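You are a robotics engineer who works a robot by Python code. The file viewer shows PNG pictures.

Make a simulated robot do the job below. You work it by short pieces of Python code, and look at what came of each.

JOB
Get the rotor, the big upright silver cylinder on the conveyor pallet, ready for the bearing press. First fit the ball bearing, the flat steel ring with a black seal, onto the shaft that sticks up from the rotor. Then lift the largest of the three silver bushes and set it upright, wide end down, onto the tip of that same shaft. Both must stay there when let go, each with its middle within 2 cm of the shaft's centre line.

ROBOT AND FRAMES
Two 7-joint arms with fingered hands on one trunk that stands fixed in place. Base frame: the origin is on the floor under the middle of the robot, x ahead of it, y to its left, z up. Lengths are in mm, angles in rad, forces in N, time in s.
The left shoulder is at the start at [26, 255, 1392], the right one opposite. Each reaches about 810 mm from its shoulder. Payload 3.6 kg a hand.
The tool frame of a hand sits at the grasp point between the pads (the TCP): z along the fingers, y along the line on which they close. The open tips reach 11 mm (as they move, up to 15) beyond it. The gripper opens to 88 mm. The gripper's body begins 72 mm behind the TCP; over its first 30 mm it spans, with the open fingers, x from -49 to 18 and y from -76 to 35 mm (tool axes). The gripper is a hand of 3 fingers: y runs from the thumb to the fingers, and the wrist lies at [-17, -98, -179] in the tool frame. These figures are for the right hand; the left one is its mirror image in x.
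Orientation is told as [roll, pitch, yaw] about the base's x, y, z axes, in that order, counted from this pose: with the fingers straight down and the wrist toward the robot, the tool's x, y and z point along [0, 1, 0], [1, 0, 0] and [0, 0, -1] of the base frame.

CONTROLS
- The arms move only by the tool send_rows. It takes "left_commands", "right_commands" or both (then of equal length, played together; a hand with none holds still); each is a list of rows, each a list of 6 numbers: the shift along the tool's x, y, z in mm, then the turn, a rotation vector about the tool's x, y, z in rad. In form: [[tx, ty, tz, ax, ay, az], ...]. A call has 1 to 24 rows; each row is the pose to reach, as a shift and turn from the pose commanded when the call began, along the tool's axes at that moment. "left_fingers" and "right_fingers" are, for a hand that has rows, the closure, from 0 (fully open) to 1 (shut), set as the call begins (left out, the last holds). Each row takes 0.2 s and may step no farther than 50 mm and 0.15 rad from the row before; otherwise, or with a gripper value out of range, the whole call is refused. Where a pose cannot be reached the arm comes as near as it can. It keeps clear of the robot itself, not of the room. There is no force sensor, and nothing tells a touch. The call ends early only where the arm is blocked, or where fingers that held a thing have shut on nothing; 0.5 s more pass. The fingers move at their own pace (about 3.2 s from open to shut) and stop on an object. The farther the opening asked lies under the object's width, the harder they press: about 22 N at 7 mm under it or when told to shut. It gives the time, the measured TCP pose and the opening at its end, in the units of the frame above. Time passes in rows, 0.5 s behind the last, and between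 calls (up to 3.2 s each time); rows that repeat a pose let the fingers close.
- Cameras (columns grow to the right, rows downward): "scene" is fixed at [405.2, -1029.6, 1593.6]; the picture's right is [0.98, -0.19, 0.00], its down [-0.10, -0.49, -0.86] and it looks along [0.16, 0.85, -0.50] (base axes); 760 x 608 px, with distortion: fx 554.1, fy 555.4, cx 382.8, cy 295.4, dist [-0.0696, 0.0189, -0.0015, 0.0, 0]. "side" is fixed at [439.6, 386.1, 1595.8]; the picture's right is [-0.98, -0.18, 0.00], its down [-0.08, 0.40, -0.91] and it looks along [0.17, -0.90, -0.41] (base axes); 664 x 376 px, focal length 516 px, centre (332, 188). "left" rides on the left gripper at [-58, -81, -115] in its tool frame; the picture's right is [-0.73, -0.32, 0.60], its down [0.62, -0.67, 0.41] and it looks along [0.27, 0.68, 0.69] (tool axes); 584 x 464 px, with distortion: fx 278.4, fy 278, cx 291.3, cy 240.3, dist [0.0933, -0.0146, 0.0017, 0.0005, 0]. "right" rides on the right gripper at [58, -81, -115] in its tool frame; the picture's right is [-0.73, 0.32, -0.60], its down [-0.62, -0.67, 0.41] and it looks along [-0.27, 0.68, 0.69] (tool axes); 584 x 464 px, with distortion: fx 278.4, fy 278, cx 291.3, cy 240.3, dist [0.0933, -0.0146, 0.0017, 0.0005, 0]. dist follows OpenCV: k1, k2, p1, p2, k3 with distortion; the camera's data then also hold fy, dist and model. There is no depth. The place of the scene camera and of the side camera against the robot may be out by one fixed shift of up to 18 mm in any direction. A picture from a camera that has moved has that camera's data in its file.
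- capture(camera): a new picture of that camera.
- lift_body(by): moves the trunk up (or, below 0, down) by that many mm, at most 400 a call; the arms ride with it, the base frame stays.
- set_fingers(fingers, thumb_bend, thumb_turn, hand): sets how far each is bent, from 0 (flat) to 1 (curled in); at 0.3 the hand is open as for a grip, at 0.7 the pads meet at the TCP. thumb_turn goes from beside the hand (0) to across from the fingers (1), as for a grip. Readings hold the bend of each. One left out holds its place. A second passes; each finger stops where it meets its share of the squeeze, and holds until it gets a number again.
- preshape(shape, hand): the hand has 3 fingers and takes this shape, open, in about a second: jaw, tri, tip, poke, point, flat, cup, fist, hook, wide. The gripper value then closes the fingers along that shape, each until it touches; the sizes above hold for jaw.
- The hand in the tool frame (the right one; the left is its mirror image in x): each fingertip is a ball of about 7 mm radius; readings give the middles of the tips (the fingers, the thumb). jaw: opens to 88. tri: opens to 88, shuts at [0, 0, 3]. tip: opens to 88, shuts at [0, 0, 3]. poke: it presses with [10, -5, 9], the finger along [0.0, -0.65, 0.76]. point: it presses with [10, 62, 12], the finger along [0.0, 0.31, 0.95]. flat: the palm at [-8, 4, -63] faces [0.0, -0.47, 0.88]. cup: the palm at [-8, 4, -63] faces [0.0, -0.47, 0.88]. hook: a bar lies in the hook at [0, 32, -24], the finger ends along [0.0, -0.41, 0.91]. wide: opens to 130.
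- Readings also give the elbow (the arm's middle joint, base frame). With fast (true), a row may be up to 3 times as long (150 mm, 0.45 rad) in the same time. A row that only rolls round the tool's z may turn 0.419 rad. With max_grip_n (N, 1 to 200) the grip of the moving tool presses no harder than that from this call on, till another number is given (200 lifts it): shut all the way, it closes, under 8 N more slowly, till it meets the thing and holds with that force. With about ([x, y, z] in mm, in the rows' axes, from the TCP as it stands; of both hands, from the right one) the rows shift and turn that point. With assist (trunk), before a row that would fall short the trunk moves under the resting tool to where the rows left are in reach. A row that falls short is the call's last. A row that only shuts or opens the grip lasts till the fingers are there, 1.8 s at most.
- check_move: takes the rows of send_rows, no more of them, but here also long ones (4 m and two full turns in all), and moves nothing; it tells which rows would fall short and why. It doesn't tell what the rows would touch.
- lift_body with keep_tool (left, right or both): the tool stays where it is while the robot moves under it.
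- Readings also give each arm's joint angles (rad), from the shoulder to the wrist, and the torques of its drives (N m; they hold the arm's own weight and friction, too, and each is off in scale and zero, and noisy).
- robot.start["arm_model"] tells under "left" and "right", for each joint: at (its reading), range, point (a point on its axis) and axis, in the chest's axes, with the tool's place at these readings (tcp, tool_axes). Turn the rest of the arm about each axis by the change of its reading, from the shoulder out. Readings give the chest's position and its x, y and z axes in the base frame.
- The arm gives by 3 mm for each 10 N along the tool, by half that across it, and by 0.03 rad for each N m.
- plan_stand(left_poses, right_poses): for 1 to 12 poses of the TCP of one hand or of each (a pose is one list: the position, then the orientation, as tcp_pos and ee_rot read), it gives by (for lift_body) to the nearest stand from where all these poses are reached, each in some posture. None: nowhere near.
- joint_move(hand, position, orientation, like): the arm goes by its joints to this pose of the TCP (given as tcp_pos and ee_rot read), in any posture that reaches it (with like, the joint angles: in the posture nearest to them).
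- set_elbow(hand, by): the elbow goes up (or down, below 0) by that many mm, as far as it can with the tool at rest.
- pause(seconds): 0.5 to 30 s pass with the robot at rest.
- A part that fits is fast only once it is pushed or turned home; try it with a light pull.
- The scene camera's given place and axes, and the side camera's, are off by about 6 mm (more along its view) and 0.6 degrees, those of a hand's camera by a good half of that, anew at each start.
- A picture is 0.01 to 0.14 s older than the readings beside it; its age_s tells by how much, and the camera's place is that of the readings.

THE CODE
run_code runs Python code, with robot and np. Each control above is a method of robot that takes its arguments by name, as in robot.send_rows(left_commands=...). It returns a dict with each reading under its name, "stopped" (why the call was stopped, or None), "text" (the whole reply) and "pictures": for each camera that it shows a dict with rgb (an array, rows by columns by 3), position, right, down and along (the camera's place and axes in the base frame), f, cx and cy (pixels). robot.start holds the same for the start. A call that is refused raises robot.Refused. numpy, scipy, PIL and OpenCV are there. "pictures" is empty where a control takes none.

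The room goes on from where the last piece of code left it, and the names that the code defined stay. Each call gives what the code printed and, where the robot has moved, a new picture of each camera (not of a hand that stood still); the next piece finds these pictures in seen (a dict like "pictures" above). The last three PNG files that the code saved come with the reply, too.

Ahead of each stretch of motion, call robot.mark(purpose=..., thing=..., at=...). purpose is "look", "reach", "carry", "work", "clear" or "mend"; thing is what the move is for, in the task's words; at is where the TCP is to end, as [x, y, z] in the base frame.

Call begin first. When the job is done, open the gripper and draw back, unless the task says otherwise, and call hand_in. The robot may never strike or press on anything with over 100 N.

Request:
begin()

```text
The code runs in /workdir/runs/start0.
t: 0.0
left_tcp_pos: [405.4, -83.1, 1370.0]
left_ee_rot: [0.001, 0.001, 0.0]
left_opening: 87.6
left_shape: jaw
left_bend: [0.3, 0.3, 0.97]
left_fingertips: [[-9.6, 51.3, 2.6], [10.1, 50.8, 2.8], [0.3, -50.8, 1.2]]
left_joint angles: [2.087, 0.0, -1.557, 1.641, 1.428, -1.595, 1.641]
left_joint torques: [11.42, 2.0, 6.96, -1.74, -0.37, 0.06, 0.05]
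left_elbow: [296.7, 226.9, 1542.3]
right_tcp_pos: [345.0, -388.0, 1366.8]
right_ee_rot: [0.0, 0.001, -0.001]
right_opening: 87.4
right_shape: jaw
right_bend: [0.3, 0.3, 0.97]
right_fingertips: [[10.1, 50.8, 2.5], [-10.0, 51.5, 3.3], [0.0, -50.4, 0.3]]
right_joint angles: [0.625, 1.55, 0.021, 2.274, 1.543, -1.573, 0.703]
right_joint torques: [4.74, 8.53, 6.04, -1.91, -0.4, 0.25, 0.0]
right_elbow: [52.2, -565.5, 1404.8]
trunk travel left (down, up): [-534.0, 223.0]
chest position: [10.0, -2.4, 1391.2]
chest axes: [[0.9998, -0.0002, -0.0176], [0.0002, 1.0, 0.0015], [0.0176, -0.0015, 0.9998]]
at 0 s; pictures: scene, right, left, side
```

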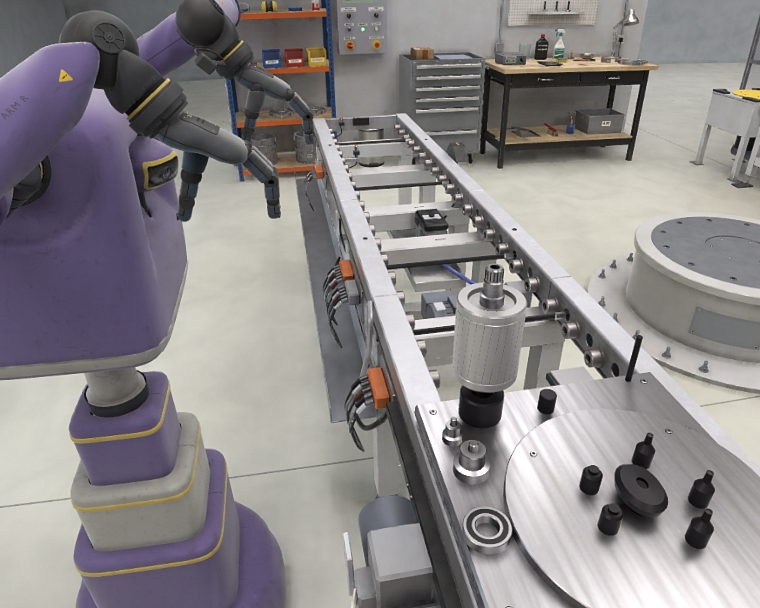

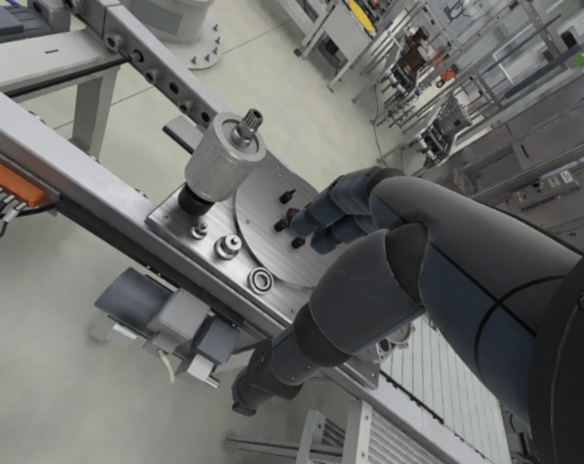

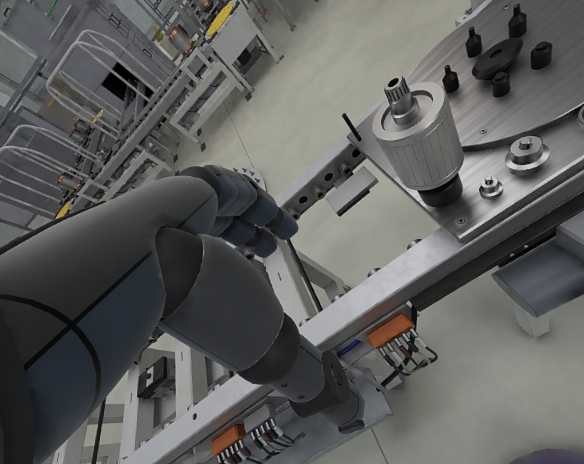

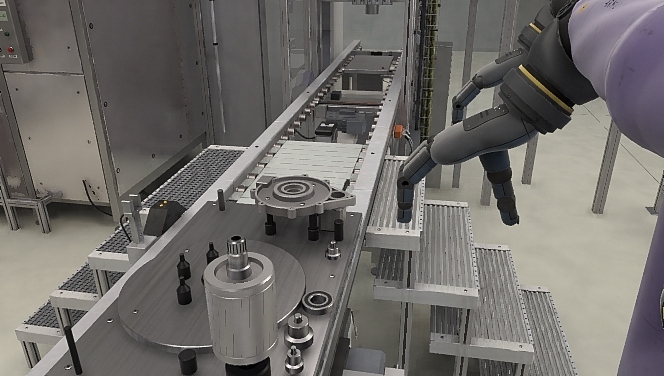

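```python
import cv2, numpy as np
from PIL import Image
S=robot.start
print(S.keys())
P0=S['pictures']
for k,p in P0.items():
    print(k,{a:(b if a!='rgb' else b.shape) for a,b in p.items()})
def crop(p,x0,y0,x1,y1,s,name):
    im=p['rgb'][y0:y1,x0:x1]
    im=cv2.resize(im,None,fx=s,fy=s,interpolation=cv2.INTER_CUBIC)
    Image.fromarray(im).save(name)
crop(P0['scene'],420,250,580,570,4,'a.png')
crop(P0['side'],180,160,380,376,5,'b.png')
crop(P0['left'],360,60,584,240,5,'c.png')
print(S['arm_model'])
```

```text
dict_keys(['stopped', 'text', 't', 'left_tcp_pos', 'left_ee_rot', 'left_opening', 'left_shape', 'left_bend', 'left_fingertips', 'left_joint angles', 'left_joint torques', 'left_elbow', 'right_tcp_pos', 'right_ee_rot', 'right_opening', 'right_shape', 'right_bend', 'right_fingertips', 'right_joint angles', 'right_joint torques', 'right_elbow', 'trunk travel left (down, up)', 'chest position', 'chest axes', 'pictures', 'arm_model'])
scene {'position': array([  405.2, -1029.6,  1593.6]), 'right': array([ 0.9817, -0.1904,  0.    ]), 'down': array([-0.0956, -0.4929, -0.8648]), 'along': array([ 0.1646,  0.849 , -0.5021]), 'f': 554.1, 'cx': 382.8, 'cy': 295.4, 'fy': 555.4, 'dist': array([-0.0696,  0.0189, -0.0015,  0.    ,  0.    ]), 'model': 'radial', 'age_s': 0.052, 'rgb': (608, 760, 3)}
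right {'position': array([ 265.3, -330.9, 1481.1]), 'right': array([ 0.3187, -0.7353,  0.5982]), 'down': array([-0.6656, -0.623 , -0.411 ]), 'along': array([ 0.6749, -0.2671, -0.688 ]), 'f': 278.4, 'cx': 291.3, 'cy': 240.3, 'fy': 278.0, 'dist': array([ 0.0933, -0.0146,  0.0017,  0.0005,  0.    ]), 'model': 'radial', 'age_s': 0.052, 'rgb': (464, 584, 3)}
left {'position': array([ 326. , -140.6, 1484.9]), 'right': array([-0.3188, -0.7351, -0.5984]), 'down': array([-0.6663,  0.6228, -0.4102]), 'along': array([ 0.6742,  0.268 , -0.6882]), 'f': 278.4, 'cx': 291.3, 'cy': 240.3, 'fy': 278.0, 'dist': array([ 0.0933, -0.0146,  0.0017,  0.0005,  0.    ]), 'model': 'radial', 'age_s': 0.027, 'rgb': (464, 584, 3)}
side {'position': array([ 439.6,  386.1, 1595.8]), 'right': array([-0.9829, -0.184 ,  0.    ]), 'down': array([-0.0757,  0.4043, -0.9115]), 'along': array([ 0.1678, -0.8959, -0.4113]), 'f': 516.5, 'cx': 332.0, 'cy': 188.0, 'age_s': 0.056, 'rgb': (376, 664, 3)}
{'left': {'at': [2.08776, -0.0007, -1.55614, 1.64078, 1.42698, -1.59523, 1.63991], 'range': [[-1.15192, 2.96706], [-0.40143, 2.56563], [-2.56563, 2.56563], [0.03491, 2.51327], [-2.86234, 2.86234], [-2.00713, 2.00713], [-3.00197, 3.00197]], 'point': [[17.1, 188.7, 0.5], [17.1, 256.7, 0.4], [98.4, 256.7, 46.8], [287.8, 227.6, 155.6], [306.7, 133.6, 168.1], [293.3, -61.7, 164.0], [327.2, -61.8, 120.7]], 'axis': [[0.0, -1.0, 0.0015], [-0.496, 0.0013, 0.8683], [-0.8683, -0.0001, -0.496], [0.496, -0.0159, -0.8682], [0.0686, 0.9974, 0.0209], [-0.7856, 0.0669, -0.6152], [-0.6165, 0.0014, 0.7874]], 'slides': [False, False, False, False, False, False, False], 'tcp': [394.4, -78.8, -13.0], 'tool_axes': [[-0.0008, 1.0, -0.0025], [0.9998, 0.0008, 0.0185], [0.0185, -0.0024, -0.9998]]}, 'right': {'at': [0.62465, 1.54985, 0.02094, 2.27451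, 1.54357, -1.57202, 0.70337], 'range': [[-1.15192, 2.96706], [-0.40143, 2.56563], [-2.56563, 2.56563], [0.03491, 2.51327], [-2.86234, 2.86234], [-2.00713, 2.00713], [-3.00197, 3.00197]], 'point': [[17.1, -184.5, 1.1], [17.1, -252.5, 1.2], [18.2, -346.1, -0.3], [44.1, -564.5, 14.0], [114.8, -527.0, 68.3], [232.3, -400.3, 160.4], [266.2, -400.4, 117.1]], 'axis': [[0.0, -1.0, 0.0015], [-0.8099, -0.0009, -0.5866], [0.0122, -0.9998, -0.0154], [-0.6033, -0.0197, 0.7973], [0.6001, 0.6472, 0.4701], [0.5087, -0.7623, 0.4002], [0.6166, -0.0018, -0.7873]], 'slides': [False, False, False, False, False, False, False], 'tcp': [333.5, -383.9, -16.7], 'tool_axes': [[0.0007, 1.0, -0.0018], [0.9998, -0.0006, 0.0187], [0.0187, -0.0018, -0.9998]]}}
at 0 s; pictures: a.png, b.png, c.png
```

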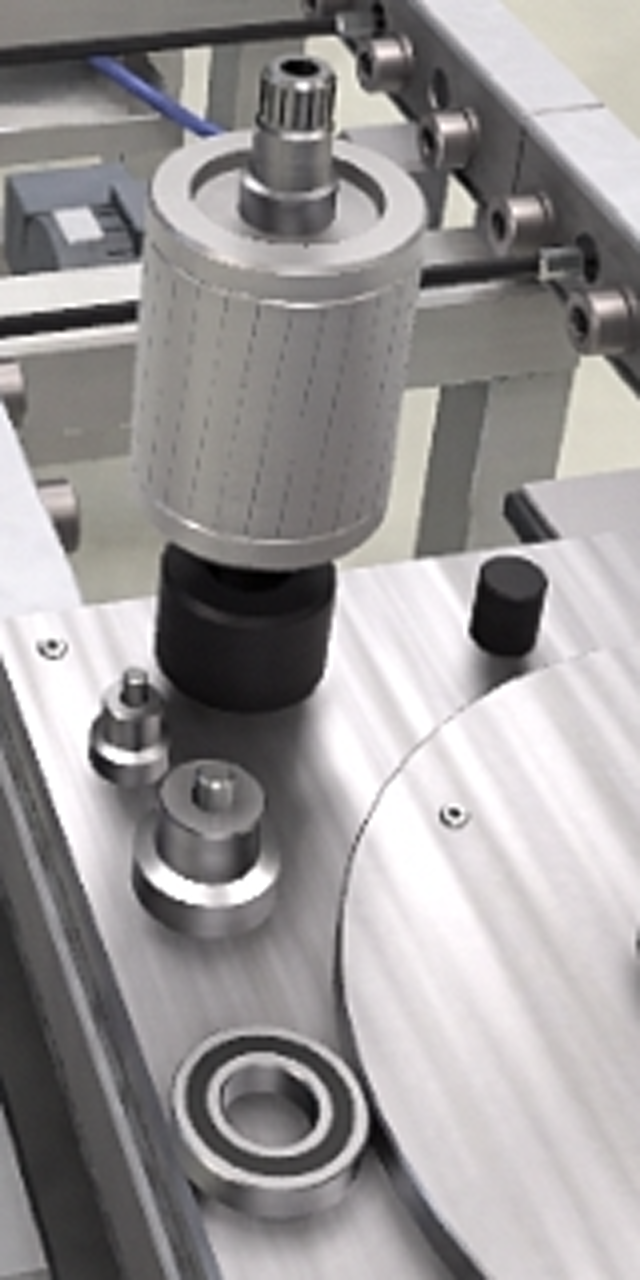

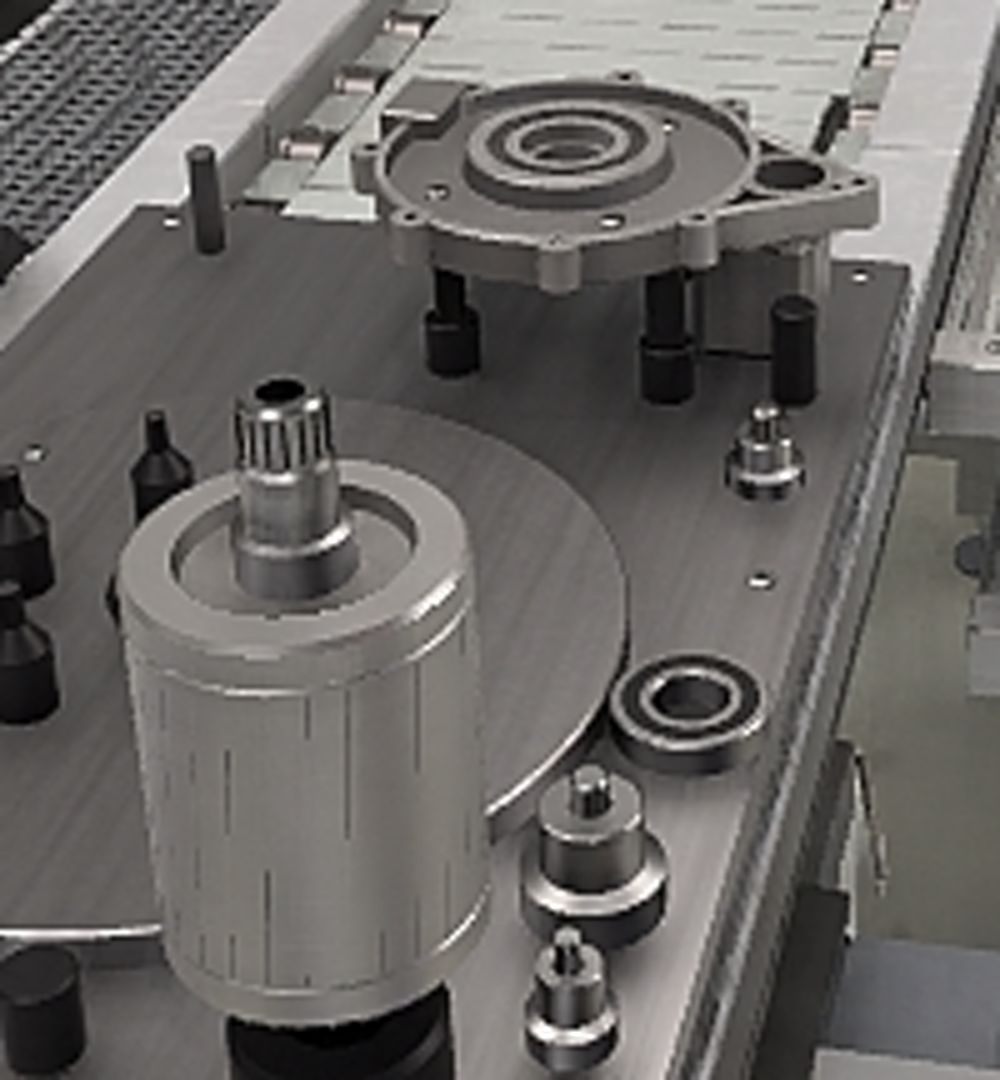

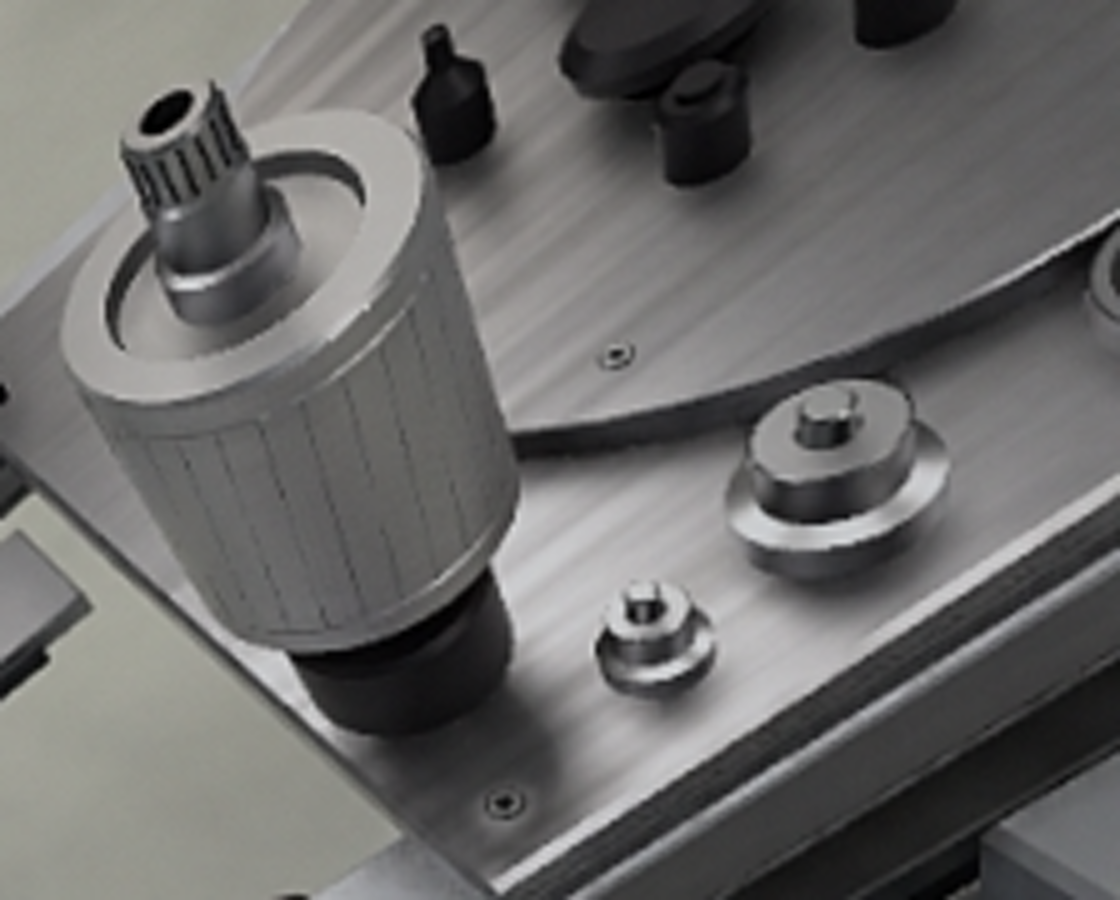

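```python
crop(P0['right'],140,90,320,310,5,'a.png')
crop(P0['scene'],150,60,340,240,5,'b.png')
crop(P0['side'],380,60,560,240,5,'c.png')
```

```text
at 0 s; pictures: a.png, b.png, c.png
```

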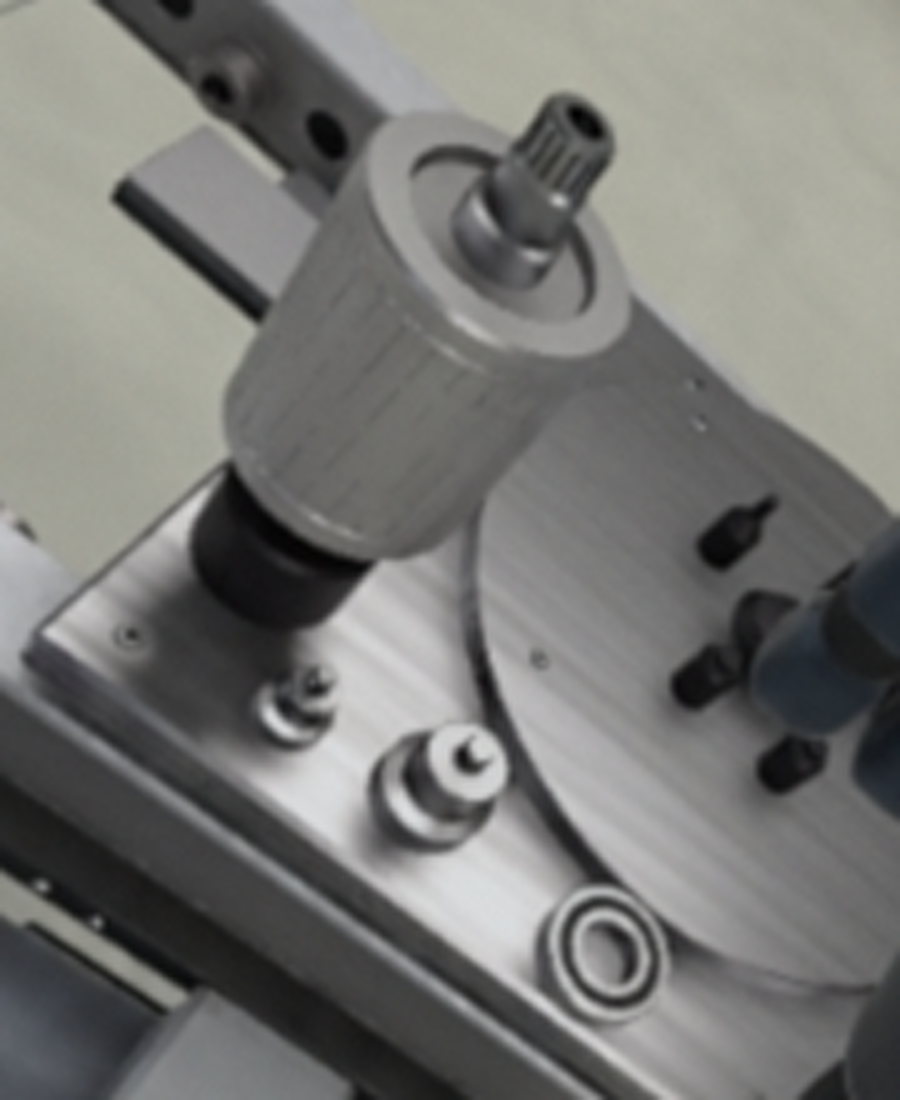

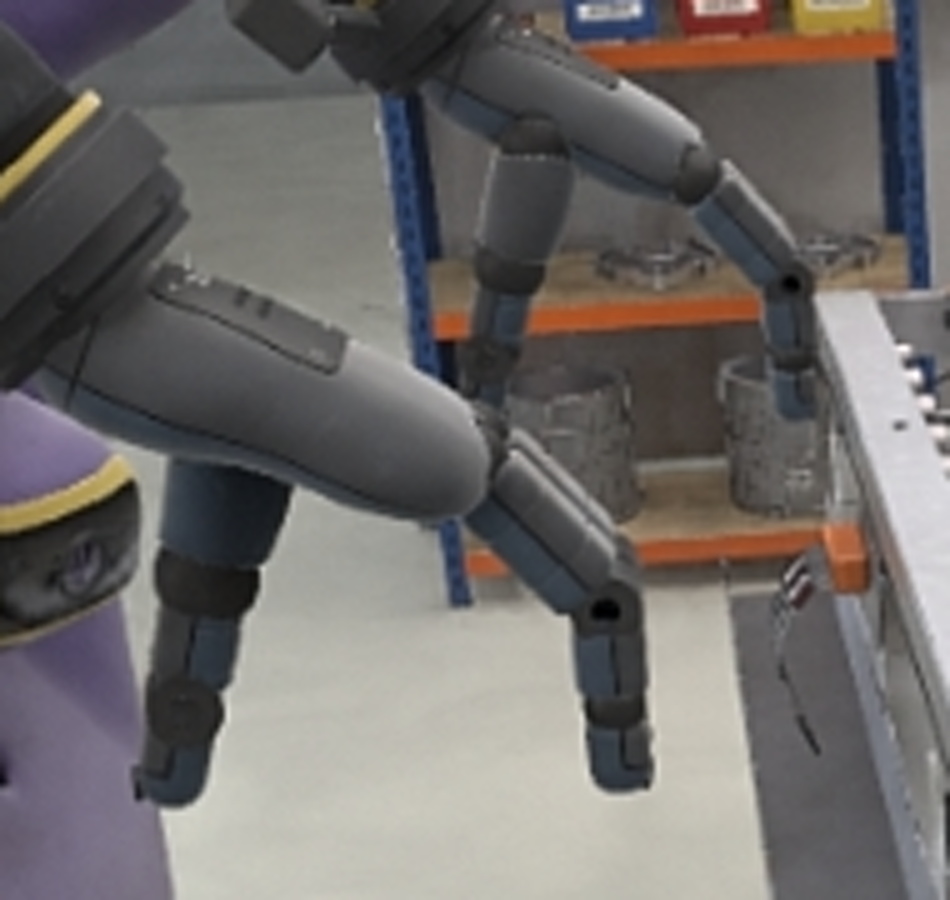

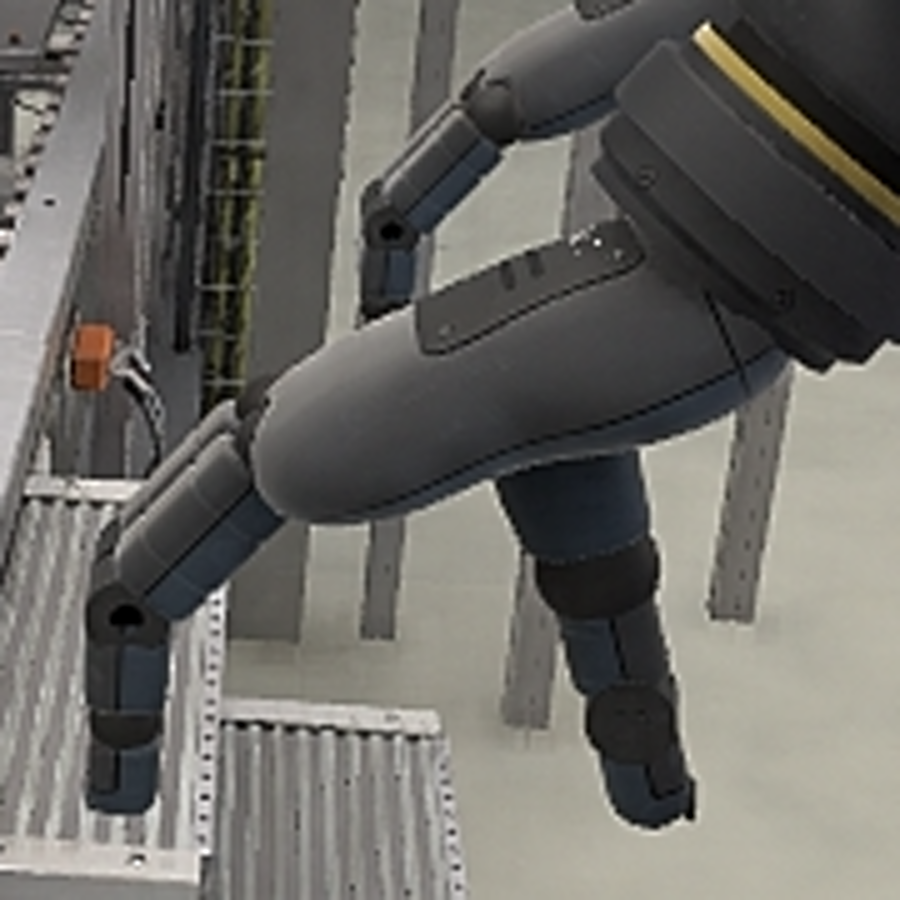

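```python
from scipy.spatial.transform import Rotation as Rot
from scipy.optimize import least_squares
R0=np.array([[0,1,0],[1,0,0],[0,0,-1.]]).T
def Rtool(rpy): return Rot.from_euler('xyz',rpy).as_matrix()@R0
def cam(p,d=None):
    R=np.array([p['right'],p['down'],p['along']],float)
    u,_,vt=np.linalg.svd(R); R=u@vt
    c=np.array(p['position'],float)
    if d is not None:
        c=c+R.T@d[:3]; R=Rot.from_rotvec(d[3:6]).as_matrix()@R
    return dict(R=R,c=c,fx=p['f'],fy=p.get('fy',p['f']),cx=p['cx'],cy=p['cy'],dist=np.array(p.get('dist',np.zeros(5)),float))
def proj(C,X):
    X=np.atleast_2d(X); q=(X-C['c'])@C['R'].T
    x=q[:,0]/q[:,2]; y=q[:,1]/q[:,2]; r2=x*x+y*y
    k1,k2,p1,p2,k3=C['dist']
    s=1+k1*r2+k2*r2**2+k3*r2**3
    xd=x*s+2*p1*x*y+p2*(r2+2*x*x); yd=y*s+p1*(r2+2*y*y)+2*p2*x*y
    return np.stack([C['fx']*xd+C['cx'],C['fy']*yd+C['cy']],1)
def ray(C,uv):
    K=np.array([[C['fx'],0,C['cx']],[0,C['fy'],C['cy']],[0,0,1]])
    n=cv2.undistortPointsIter(np.array(uv,float).reshape(-1,1,2),K,C['dist'],None,None,(3,50,1e-9)).reshape(-1,2)
    d=np.c_[n,np.ones(len(n))]@C['R']
    return d/np.linalg.norm(d,axis=1,keepdims=True)
def onz(C,uv,z):
    d=ray(C,uv); return C['c']+d*((z-C['c'][2])/d[:,2:3])
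def tri(obs):
    A=np.zeros((3,3));b=np.zeros(3)
    for C,uv in obs:
        d=ray(C,uv)[0]; M=np.eye(3)-np.outer(d,d); A+=M;b+=M@C['c']
    return np.linalg.solve(A,b)
def U(x,y,x0,y0,s): return np.array([x0+(x+.5)/s-.5,y0+(y+.5)/s-.5])
sc=lambda x,y:U(x,y,420,250,4); sd=lambda x,y:U(x,y,180,160,5); lf=lambda x,y:U(x,y,360,60,5); rt=lambda x,y:U(x,y,140,90,5)
F={'tip':dict(scene=sc(299,67),side=sd(281,390),left=lf(167,111),right=rt(586,121)),
'screw1':dict(scene=sc(52,646),left=lf(505,803),right=rt(130,636)),
'screw2':dict(scene=sc(453,815),left=lf(616,354),right=rt(540,658)),
'bear':dict(scene=sc(270,1103),side=sd(688,697),right=rt(608,951)),
'big':dict(scene=sc(214,774),side=sd(590,778),left=lf(828,403),right=rt(478,750)),
'small':dict(scene=sc(136,675),side=sd(568,937),left=lf(643,590),right=rt(320,680))}
for k,o in F.items():
    X=tri([(cam(P0[c]),uv) for c,uv in o.items()])
    print(k,X.round(1),{c:(proj(cam(P0[c]),X)[0]-uv).round(1) for c,uv in o.items()})
def tips(r,h): return np.array(r[h+'_tcp_pos'])+np.array(r[h+'_fingertips'])@Rtool(r[h+'_ee_rot']).T
tr=tips(S,'right');tl=tips(S,'left')
known=[('scene',tr[2],U(173,777,150,60,5)),('scene',tr[1],U(620,765,150,60,5)),('scene',tl[0],U(795,400,150,60,5)),('side',tl[1],U(122,783,380,60,5)),('side',tl[2],U(650,795,380,60,5))]
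for c,X,uv in known: print(c,X.round(1),(proj(cam(P0[c]),X)[0]-uv).round(1))
names=['scene','side','left','right']
def res(v):
    D={n:v[6*i:6*i+6] for i,n in enumerate(names)}
    r=[]
    for n in names:
        sp,sr=(10,0.008) if n in('scene','side') else (2.5,0.004)
        r+=list(D[n][:3]/sp)+list(D[n][3:]/sr)
    for i,(k,o) in enumerate(F.items()):
        X=v[24+3*i:27+3*i]
        for c,uv in o.items(): r+=list((proj(cam(P0[c],D[c]),X)[0]-uv)/0.5)
    for c,X,uv in known: r+=list((proj(cam(P0[c],D[c]),X)[0]-uv)/1.5)
    return np.array(r)
v0=np.r_[np.zeros(24),np.concatenate([tri([(cam(P0[c]),uv) for c,uv in o.items()]) for o in F.values()])]
s=least_squares(res,v0,x_scale='jac')
cov=np.linalg.inv(s.jac.T@s.jac); sg=np.sqrt(np.diag(cov))
D={n:s.x[6*i:6*i+6] for i,n in enumerate(names)}
for n in names: print(n,D[n].round(4))
for i,k in enumerate(F): print(k,s.x[24+3*i:27+3*i].round(1),sg[24+3*i:27+3*i].round(1))
print(s.cost)
```

```text
tip [ 727.3 -285.2 1191.2] {'scene': array([-2.9, -2. ]), 'side': array([-4.6, -1.7]), 'left': array([0.7, 1.5]), 'right': array([0.6, 3.8])}
screw1 [ 649.4 -262.9  877.1] {'scene': array([-0.6, -0.8]), 'left': array([-2.6,  0.2]), 'right': array([1.1, 2.2])}
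screw2 [ 781.4 -421.   898.6] {'scene': array([-0.3, -1.2]), 'left': array([-2.5,  1.3]), 'right': array([1.2, 1.8])}
bear [ 654.2 -536.6  896. ] {'scene': array([-2.8, -2.8]), 'side': array([-3.7,  0.6]), 'right': array([1.1, 3.1])}
big [ 667.9 -416.6  944.1] {'scene': array([-3. , -2.5]), 'side': array([-4.2, -0.2]), 'left': array([-0.7,  1.3]), 'right': array([1.5, 3.3])}
small [ 657.6 -341.   929.8] {'scene': array([-3.7, -1.8]), 'side': array([-4.4,  0.2]), 'left': array([-0.1,  0.9]), 'right': array([2.1, 2.5])}
scene [ 294.6 -387.9 1366.6] [  1.  -13.6]
scene [ 396.5 -398.1 1363.4] [ -0.1 -12. ]
scene [ 456.7  -92.7 1367.3] [-2.5 -7.3]
side [ 456.2  -73.  1367.2] [-2.7 -6.3]
side [ 354.6  -82.8 1368.9] [-1.9 -6.1]
scene [ 3.24240e+00 -1.59078e+01  1.34727e+01  1.80000e-03  1.10000e-02
 -6.40000e-03]
side [-2.6684e+00 -7.6560e+00 -4.9893e+00  9.0000e-04  1.2000e-03 -6.2000e-03]
left [-9.763e-01 -6.858e-01  9.627e-01 -2.000e-04  2.700e-03 -8.000e-04]
right [ 7.2360e-01 -1.6040e-01 -2.1281e+00  1.0000e-03 -2.1000e-03  1.4000e-03]
tip [ 723.  -281.5 1199.4] [2.6 2.  2. ]
screw1 [ 639.3 -261.   896.6] [2.9 2.3 4.2]
screw2 [ 768.8 -414.9  916.2] [3.6 2.6 4. ]
bear [ 649.6 -528.5  910.6] [3.  2.9 4.1]
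big [ 663.4 -410.2  956.9] [2.8 2.4 3.5]
small [ 653.5 -335.6  942.8] [2.8 2.3 3.6]
11.372173270391116
at 0 s; pictures: none, as the robot has not moved
```

```python
C0={n:cam(P0[n],D[n]) for n in names}
def ortho(p,C,z,x0,x1,y0,y1,s=3,grid=50):
    xs=np.arange(x0,x1,1/s); ys=np.arange(y1,y0,-1/s)
    XX,YY=np.meshgrid(xs,ys)
    uv=proj(C,np.c_[XX.ravel(),YY.ravel(),np.full(XX.size,z)]).astype(np.float32)
    im=cv2.remap(p['rgb'],uv[:,0].reshape(XX.shape),uv[:,1].reshape(XX.shape),cv2.INTER_CUBIC)
    if grid:
        for x in range(int(np.ceil(x0/grid)*grid),int(x1),grid):
            cv2.line(im,(int((x-x0)*s),0),(int((x-x0)*s),im.shape[0]),(0,255,0),1); cv2.putText(im,str(x),(int((x-x0)*s)+2,12),0,0.4,(255,0,0))
        for y in range(int(np.ceil(y0/grid)*grid),int(y1),grid):
            cv2.line(im,(0,int((y1-y)*s)),(im.shape[1],int((y1-y)*s)),(0,255,0),1); cv2.putText(im,str(y),(2,int((y1-y)*s)-2),0,0.4,(255,0,0))
    return im
ims=[ortho(P0[n],C0[n],912,590,790,-640,-300,2.5) for n in ['scene','side','right']]
Image.fromarray(np.hstack(ims)).save('a.png')
crop(P0['scene'],450,495,530,565,12,'b.png')
crop(P0['scene'],435,405,505,495,12,'c.png')
```

```text
at 0 s; pictures: a.png, b.png, c.png
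```

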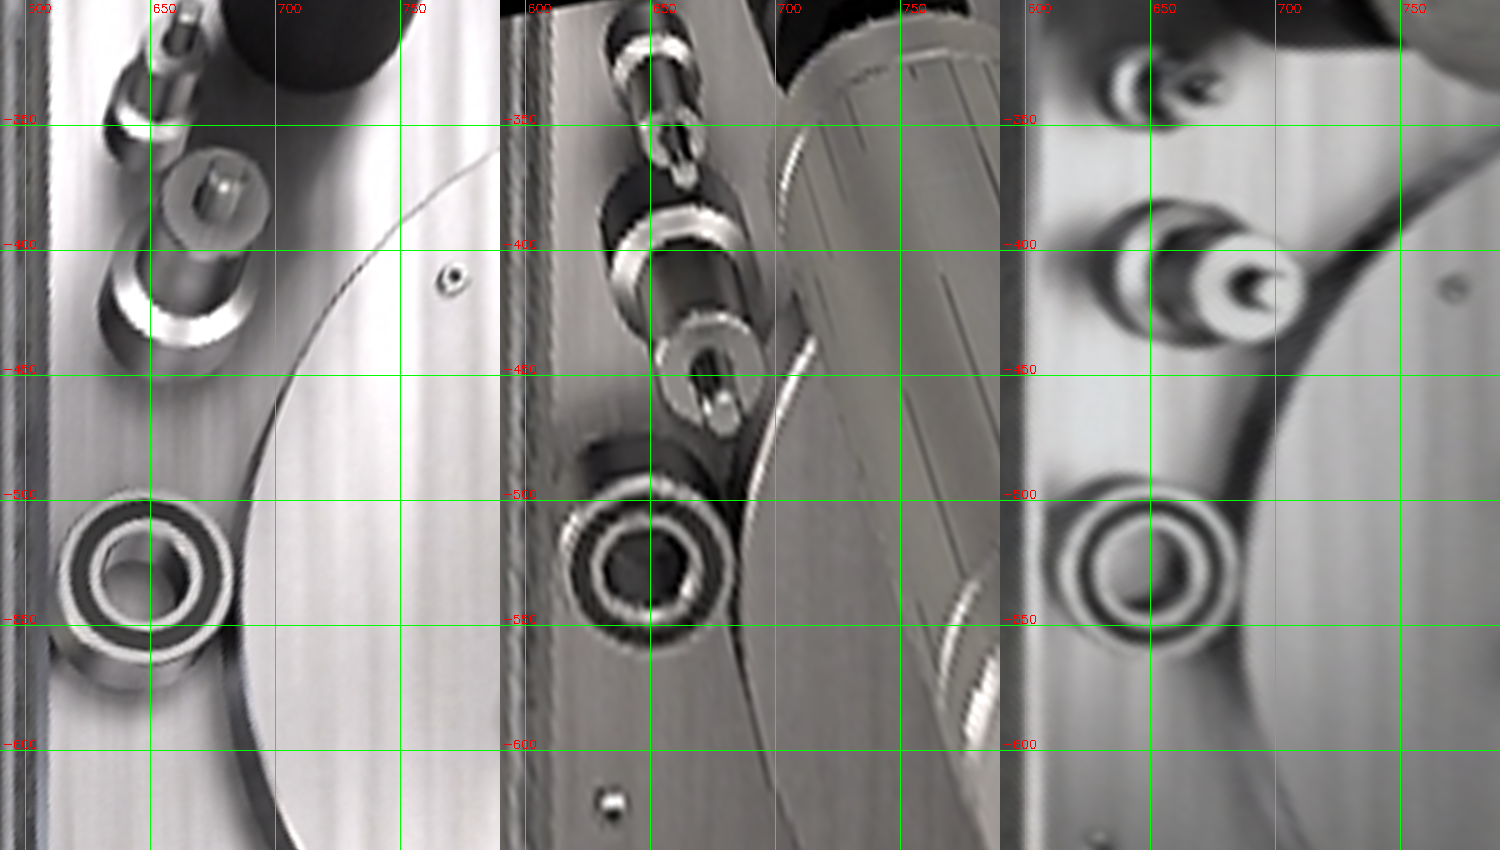

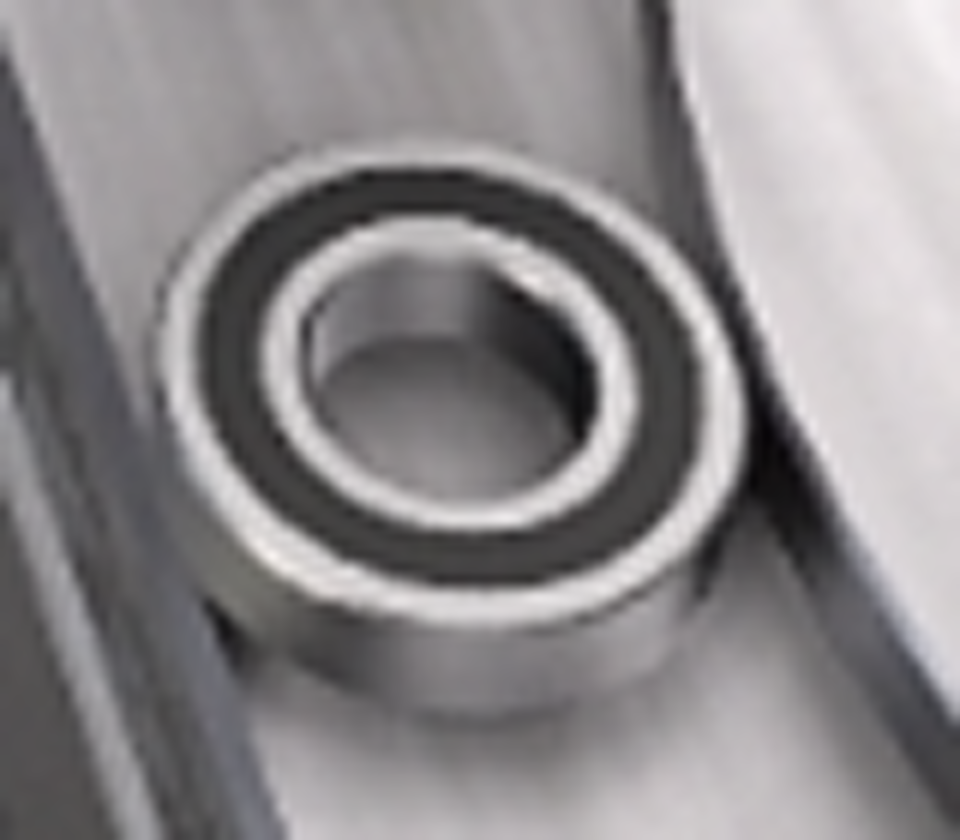

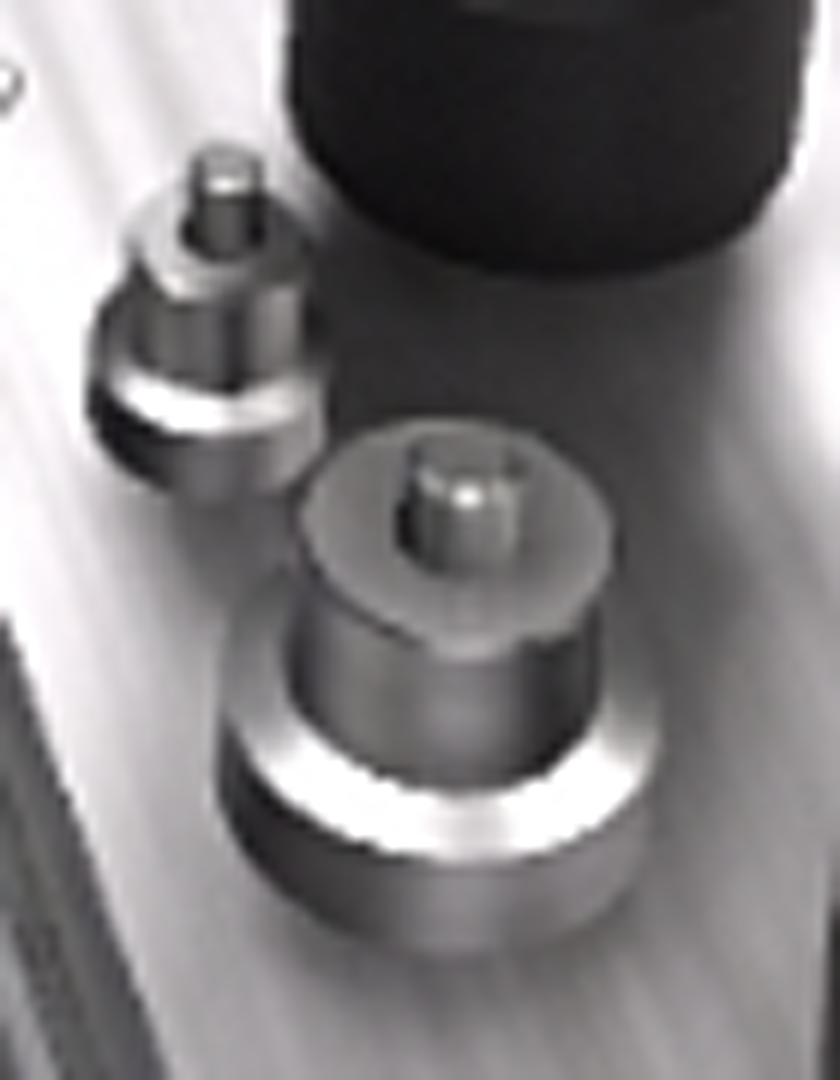

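```python
def circ(c,r,n=None,N=90):
    a=np.linspace(0,2*np.pi,N,endpoint=False)
    n=np.array([0,0,1.]) if n is None else np.array(n)/np.linalg.norm(n)
    e1=np.cross([0,1,0],n);e1/=np.linalg.norm(e1);e2=np.cross(n,e1)
    return np.array(c)+r*(np.outer(np.cos(a),e1)+np.outer(np.sin(a),e2))
def view(p,C,X,half,out=600,circles=(),pts=()):
    c=proj(C,X)[0]; dep=(np.array(X)-C['c'])@C['R'][2]
    h=int(half*C['fx']/dep); s=max(1,int(out/(2*h)))
    x0,y0=int(c[0])-out//(2*s),int(c[1])-out//(2*s)
    M=np.array([[s,0,s*(.5-x0)-.5],[0,s,s*(.5-y0)-.5]],float)
    im=cv2.warpAffine(p['rgb'],M,(out,out),flags=cv2.INTER_CUBIC)
    for cc in circles:
        for q in proj(C,cc): cv2.circle(im,tuple(np.round(M@np.r_[q,1]).astype(int)),1,(255,0,0),-1)
    for X_ in pts:
        cv2.drawMarker(im,tuple(np.round(M@np.r_[proj(C,X_)[0],1]).astype(int)),(0,255,0),0,12)
    print('view origin',x0,y0,s)
    return im
T=np.array([723,-281.5,1199.4])
cs=[circ(T,7.5,N=30),circ(T-[0,0,2],15,N=40),circ(T-[0,0,24],16.5,N=40),circ(T-[0,0,52],20.5,N=40),circ(T-[0,0,68],20.5,N=40),circ(T-[0,0,62],59)]
Image.fromarray(np.vstack([np.hstack([view(P0[n],C0[n],T-[0,0,45],65,700,cs) for n in nn]) for nn in (['scene','side'],['left','right'])])).save('a.png')
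B=np.array([663.4,-410.2,895]);Be=np.array([649.6,-528.5,895])
z=np.array([0,0,1.])
cs=[circ(B,29,N=40),circ(B+18*z,29,N=40),circ(B+24*z,20,N=40),circ(B+50*z,20,N=40),circ(B+62*z,7,N=20),circ(Be,36,N=50),circ(Be+17*z,36,N=50),circ(Be+17*z,17.5,N=30)]
Image.fromarray(np.vstack([np.hstack([view(P0[n],C0[n],(B+Be)/2+25*z,85,700,cs) for n in nn]) for nn in (['scene','side'],['left','right'])])).save('b.png')
```

```text
view origin 448 248 8
view origin 195 218 8
view origin 359 61 8
view origin 209 96 10
view origin 421 430 6
view origin 265 269 8
view origin 515 80 7
view origin 211 227 10
at 0 s; pictures: a.png, b.png
```

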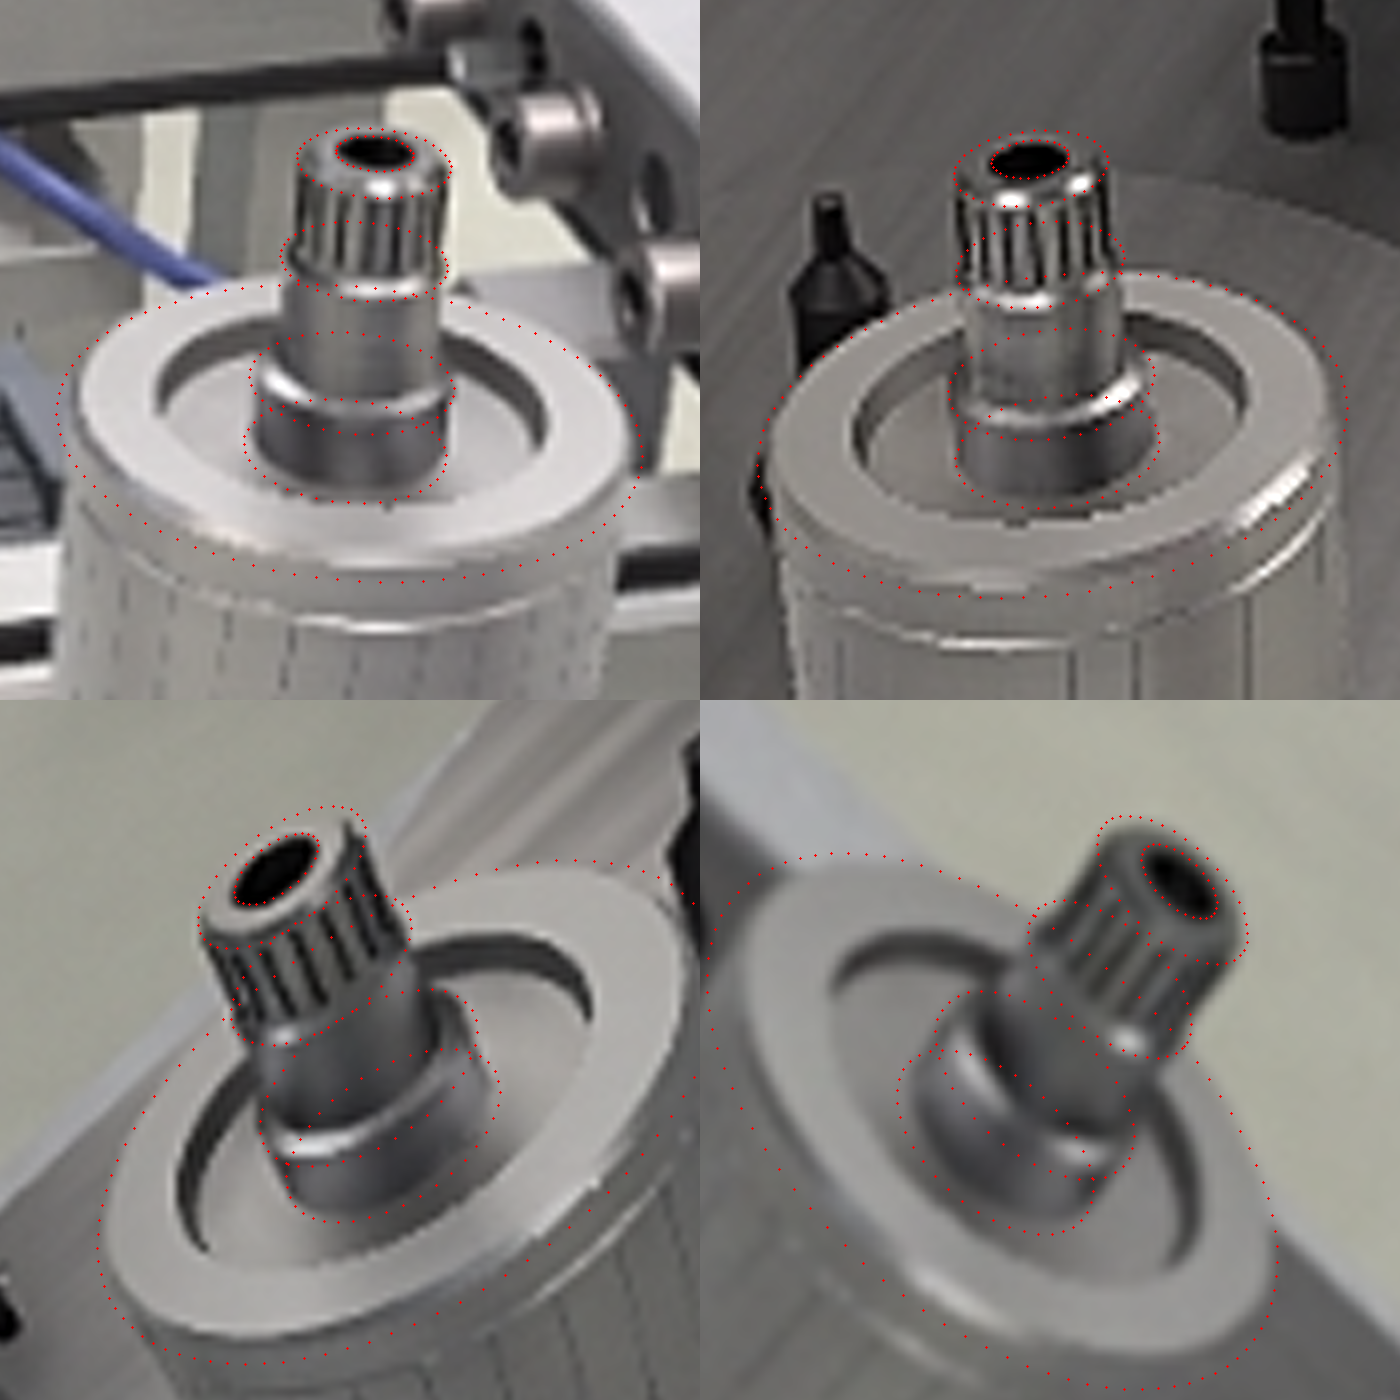

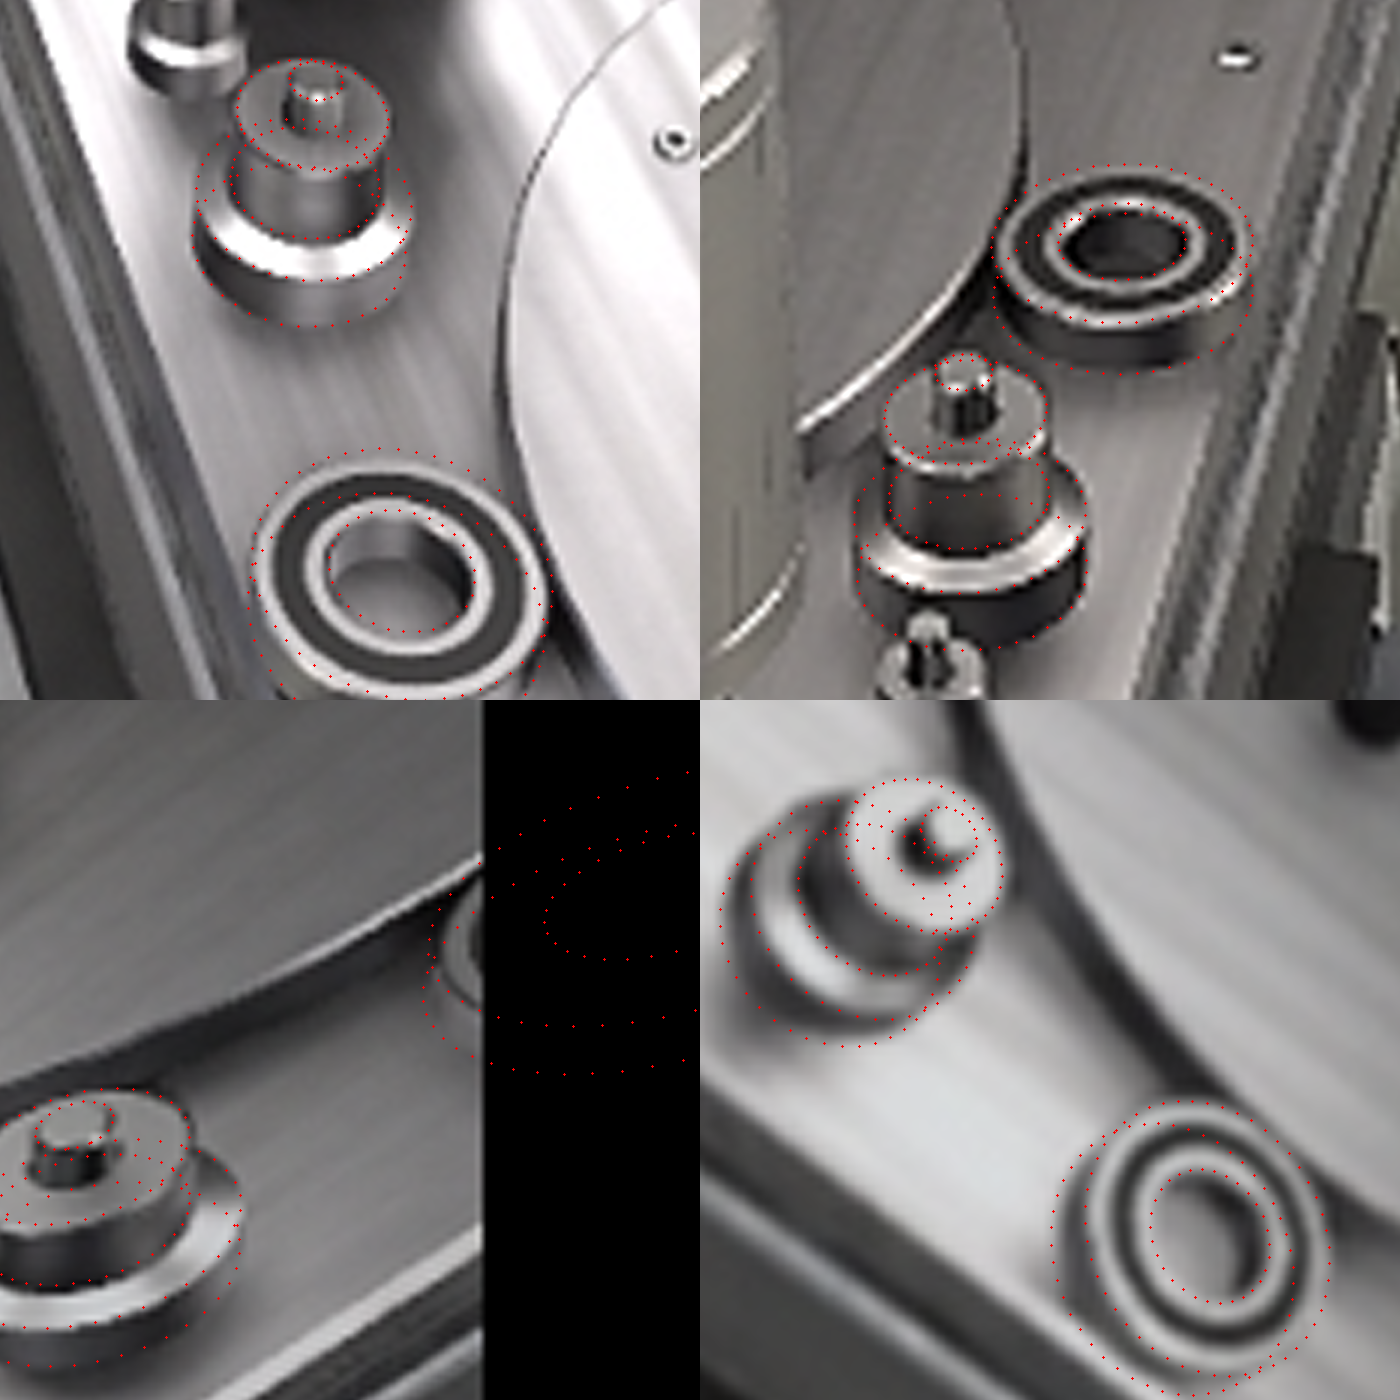

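```python
for name,pos in (('bear',[650,-528,907]),('bush',[663,-410,936]),('seat',[723,-281,1160]),('top',[723,-281,1260])):
    for yaw in (-100,-90,-75,-60,-45,-30,0,30,60,75,90):
        try:
            r=robot.plan_stand(right_poses=[pos+[0,0,np.radians(yaw)]])
            print(name,yaw,r['text'][:200].replace('\n',' | '))
        except Exception as e: print(name,yaw,e)
```

```text
bear -100 by: -500.0
bear -90 by: -500.0
bear -75 by: -500.0
bear -60 by: -500.0
bear -45 by: -500.0
bear -30 by: -500.0
bear 0 by: -500.0
bear 30 by: -500.0
bear 60 by: None
bear 75 by: None
bear 90 by: None
bush -100 by: -500.0
bush -90 by: -500.0
bush -75 by: -500.0
bush -60 by: -500.0
bush -45 by: -400.0
bush -30 by: -400.0
bush 0 by: -400.0
bush 30 by: -400.0
bush 60 by: -500.0
bush 75 by: None
bush 90 by: None
seat -100 by: None
seat -90 by: None
seat -75 by: None
seat -60 by: None
seat -45 by: None
seat -30 by: None
seat 0 by: None
seat 30 by: None
seat 60 by: None
seat 75 by: None
seat 90 by: None
top -100 by: None
top -90 by: None
top -75 by: None
top -60 by: None
top -45 by: None
top -30 by: None
top 0 by: None
top 30 by: None
top 60 by: None
top 75 by: None
top 90 by: None
at 0 s; pictures: scene, side
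```

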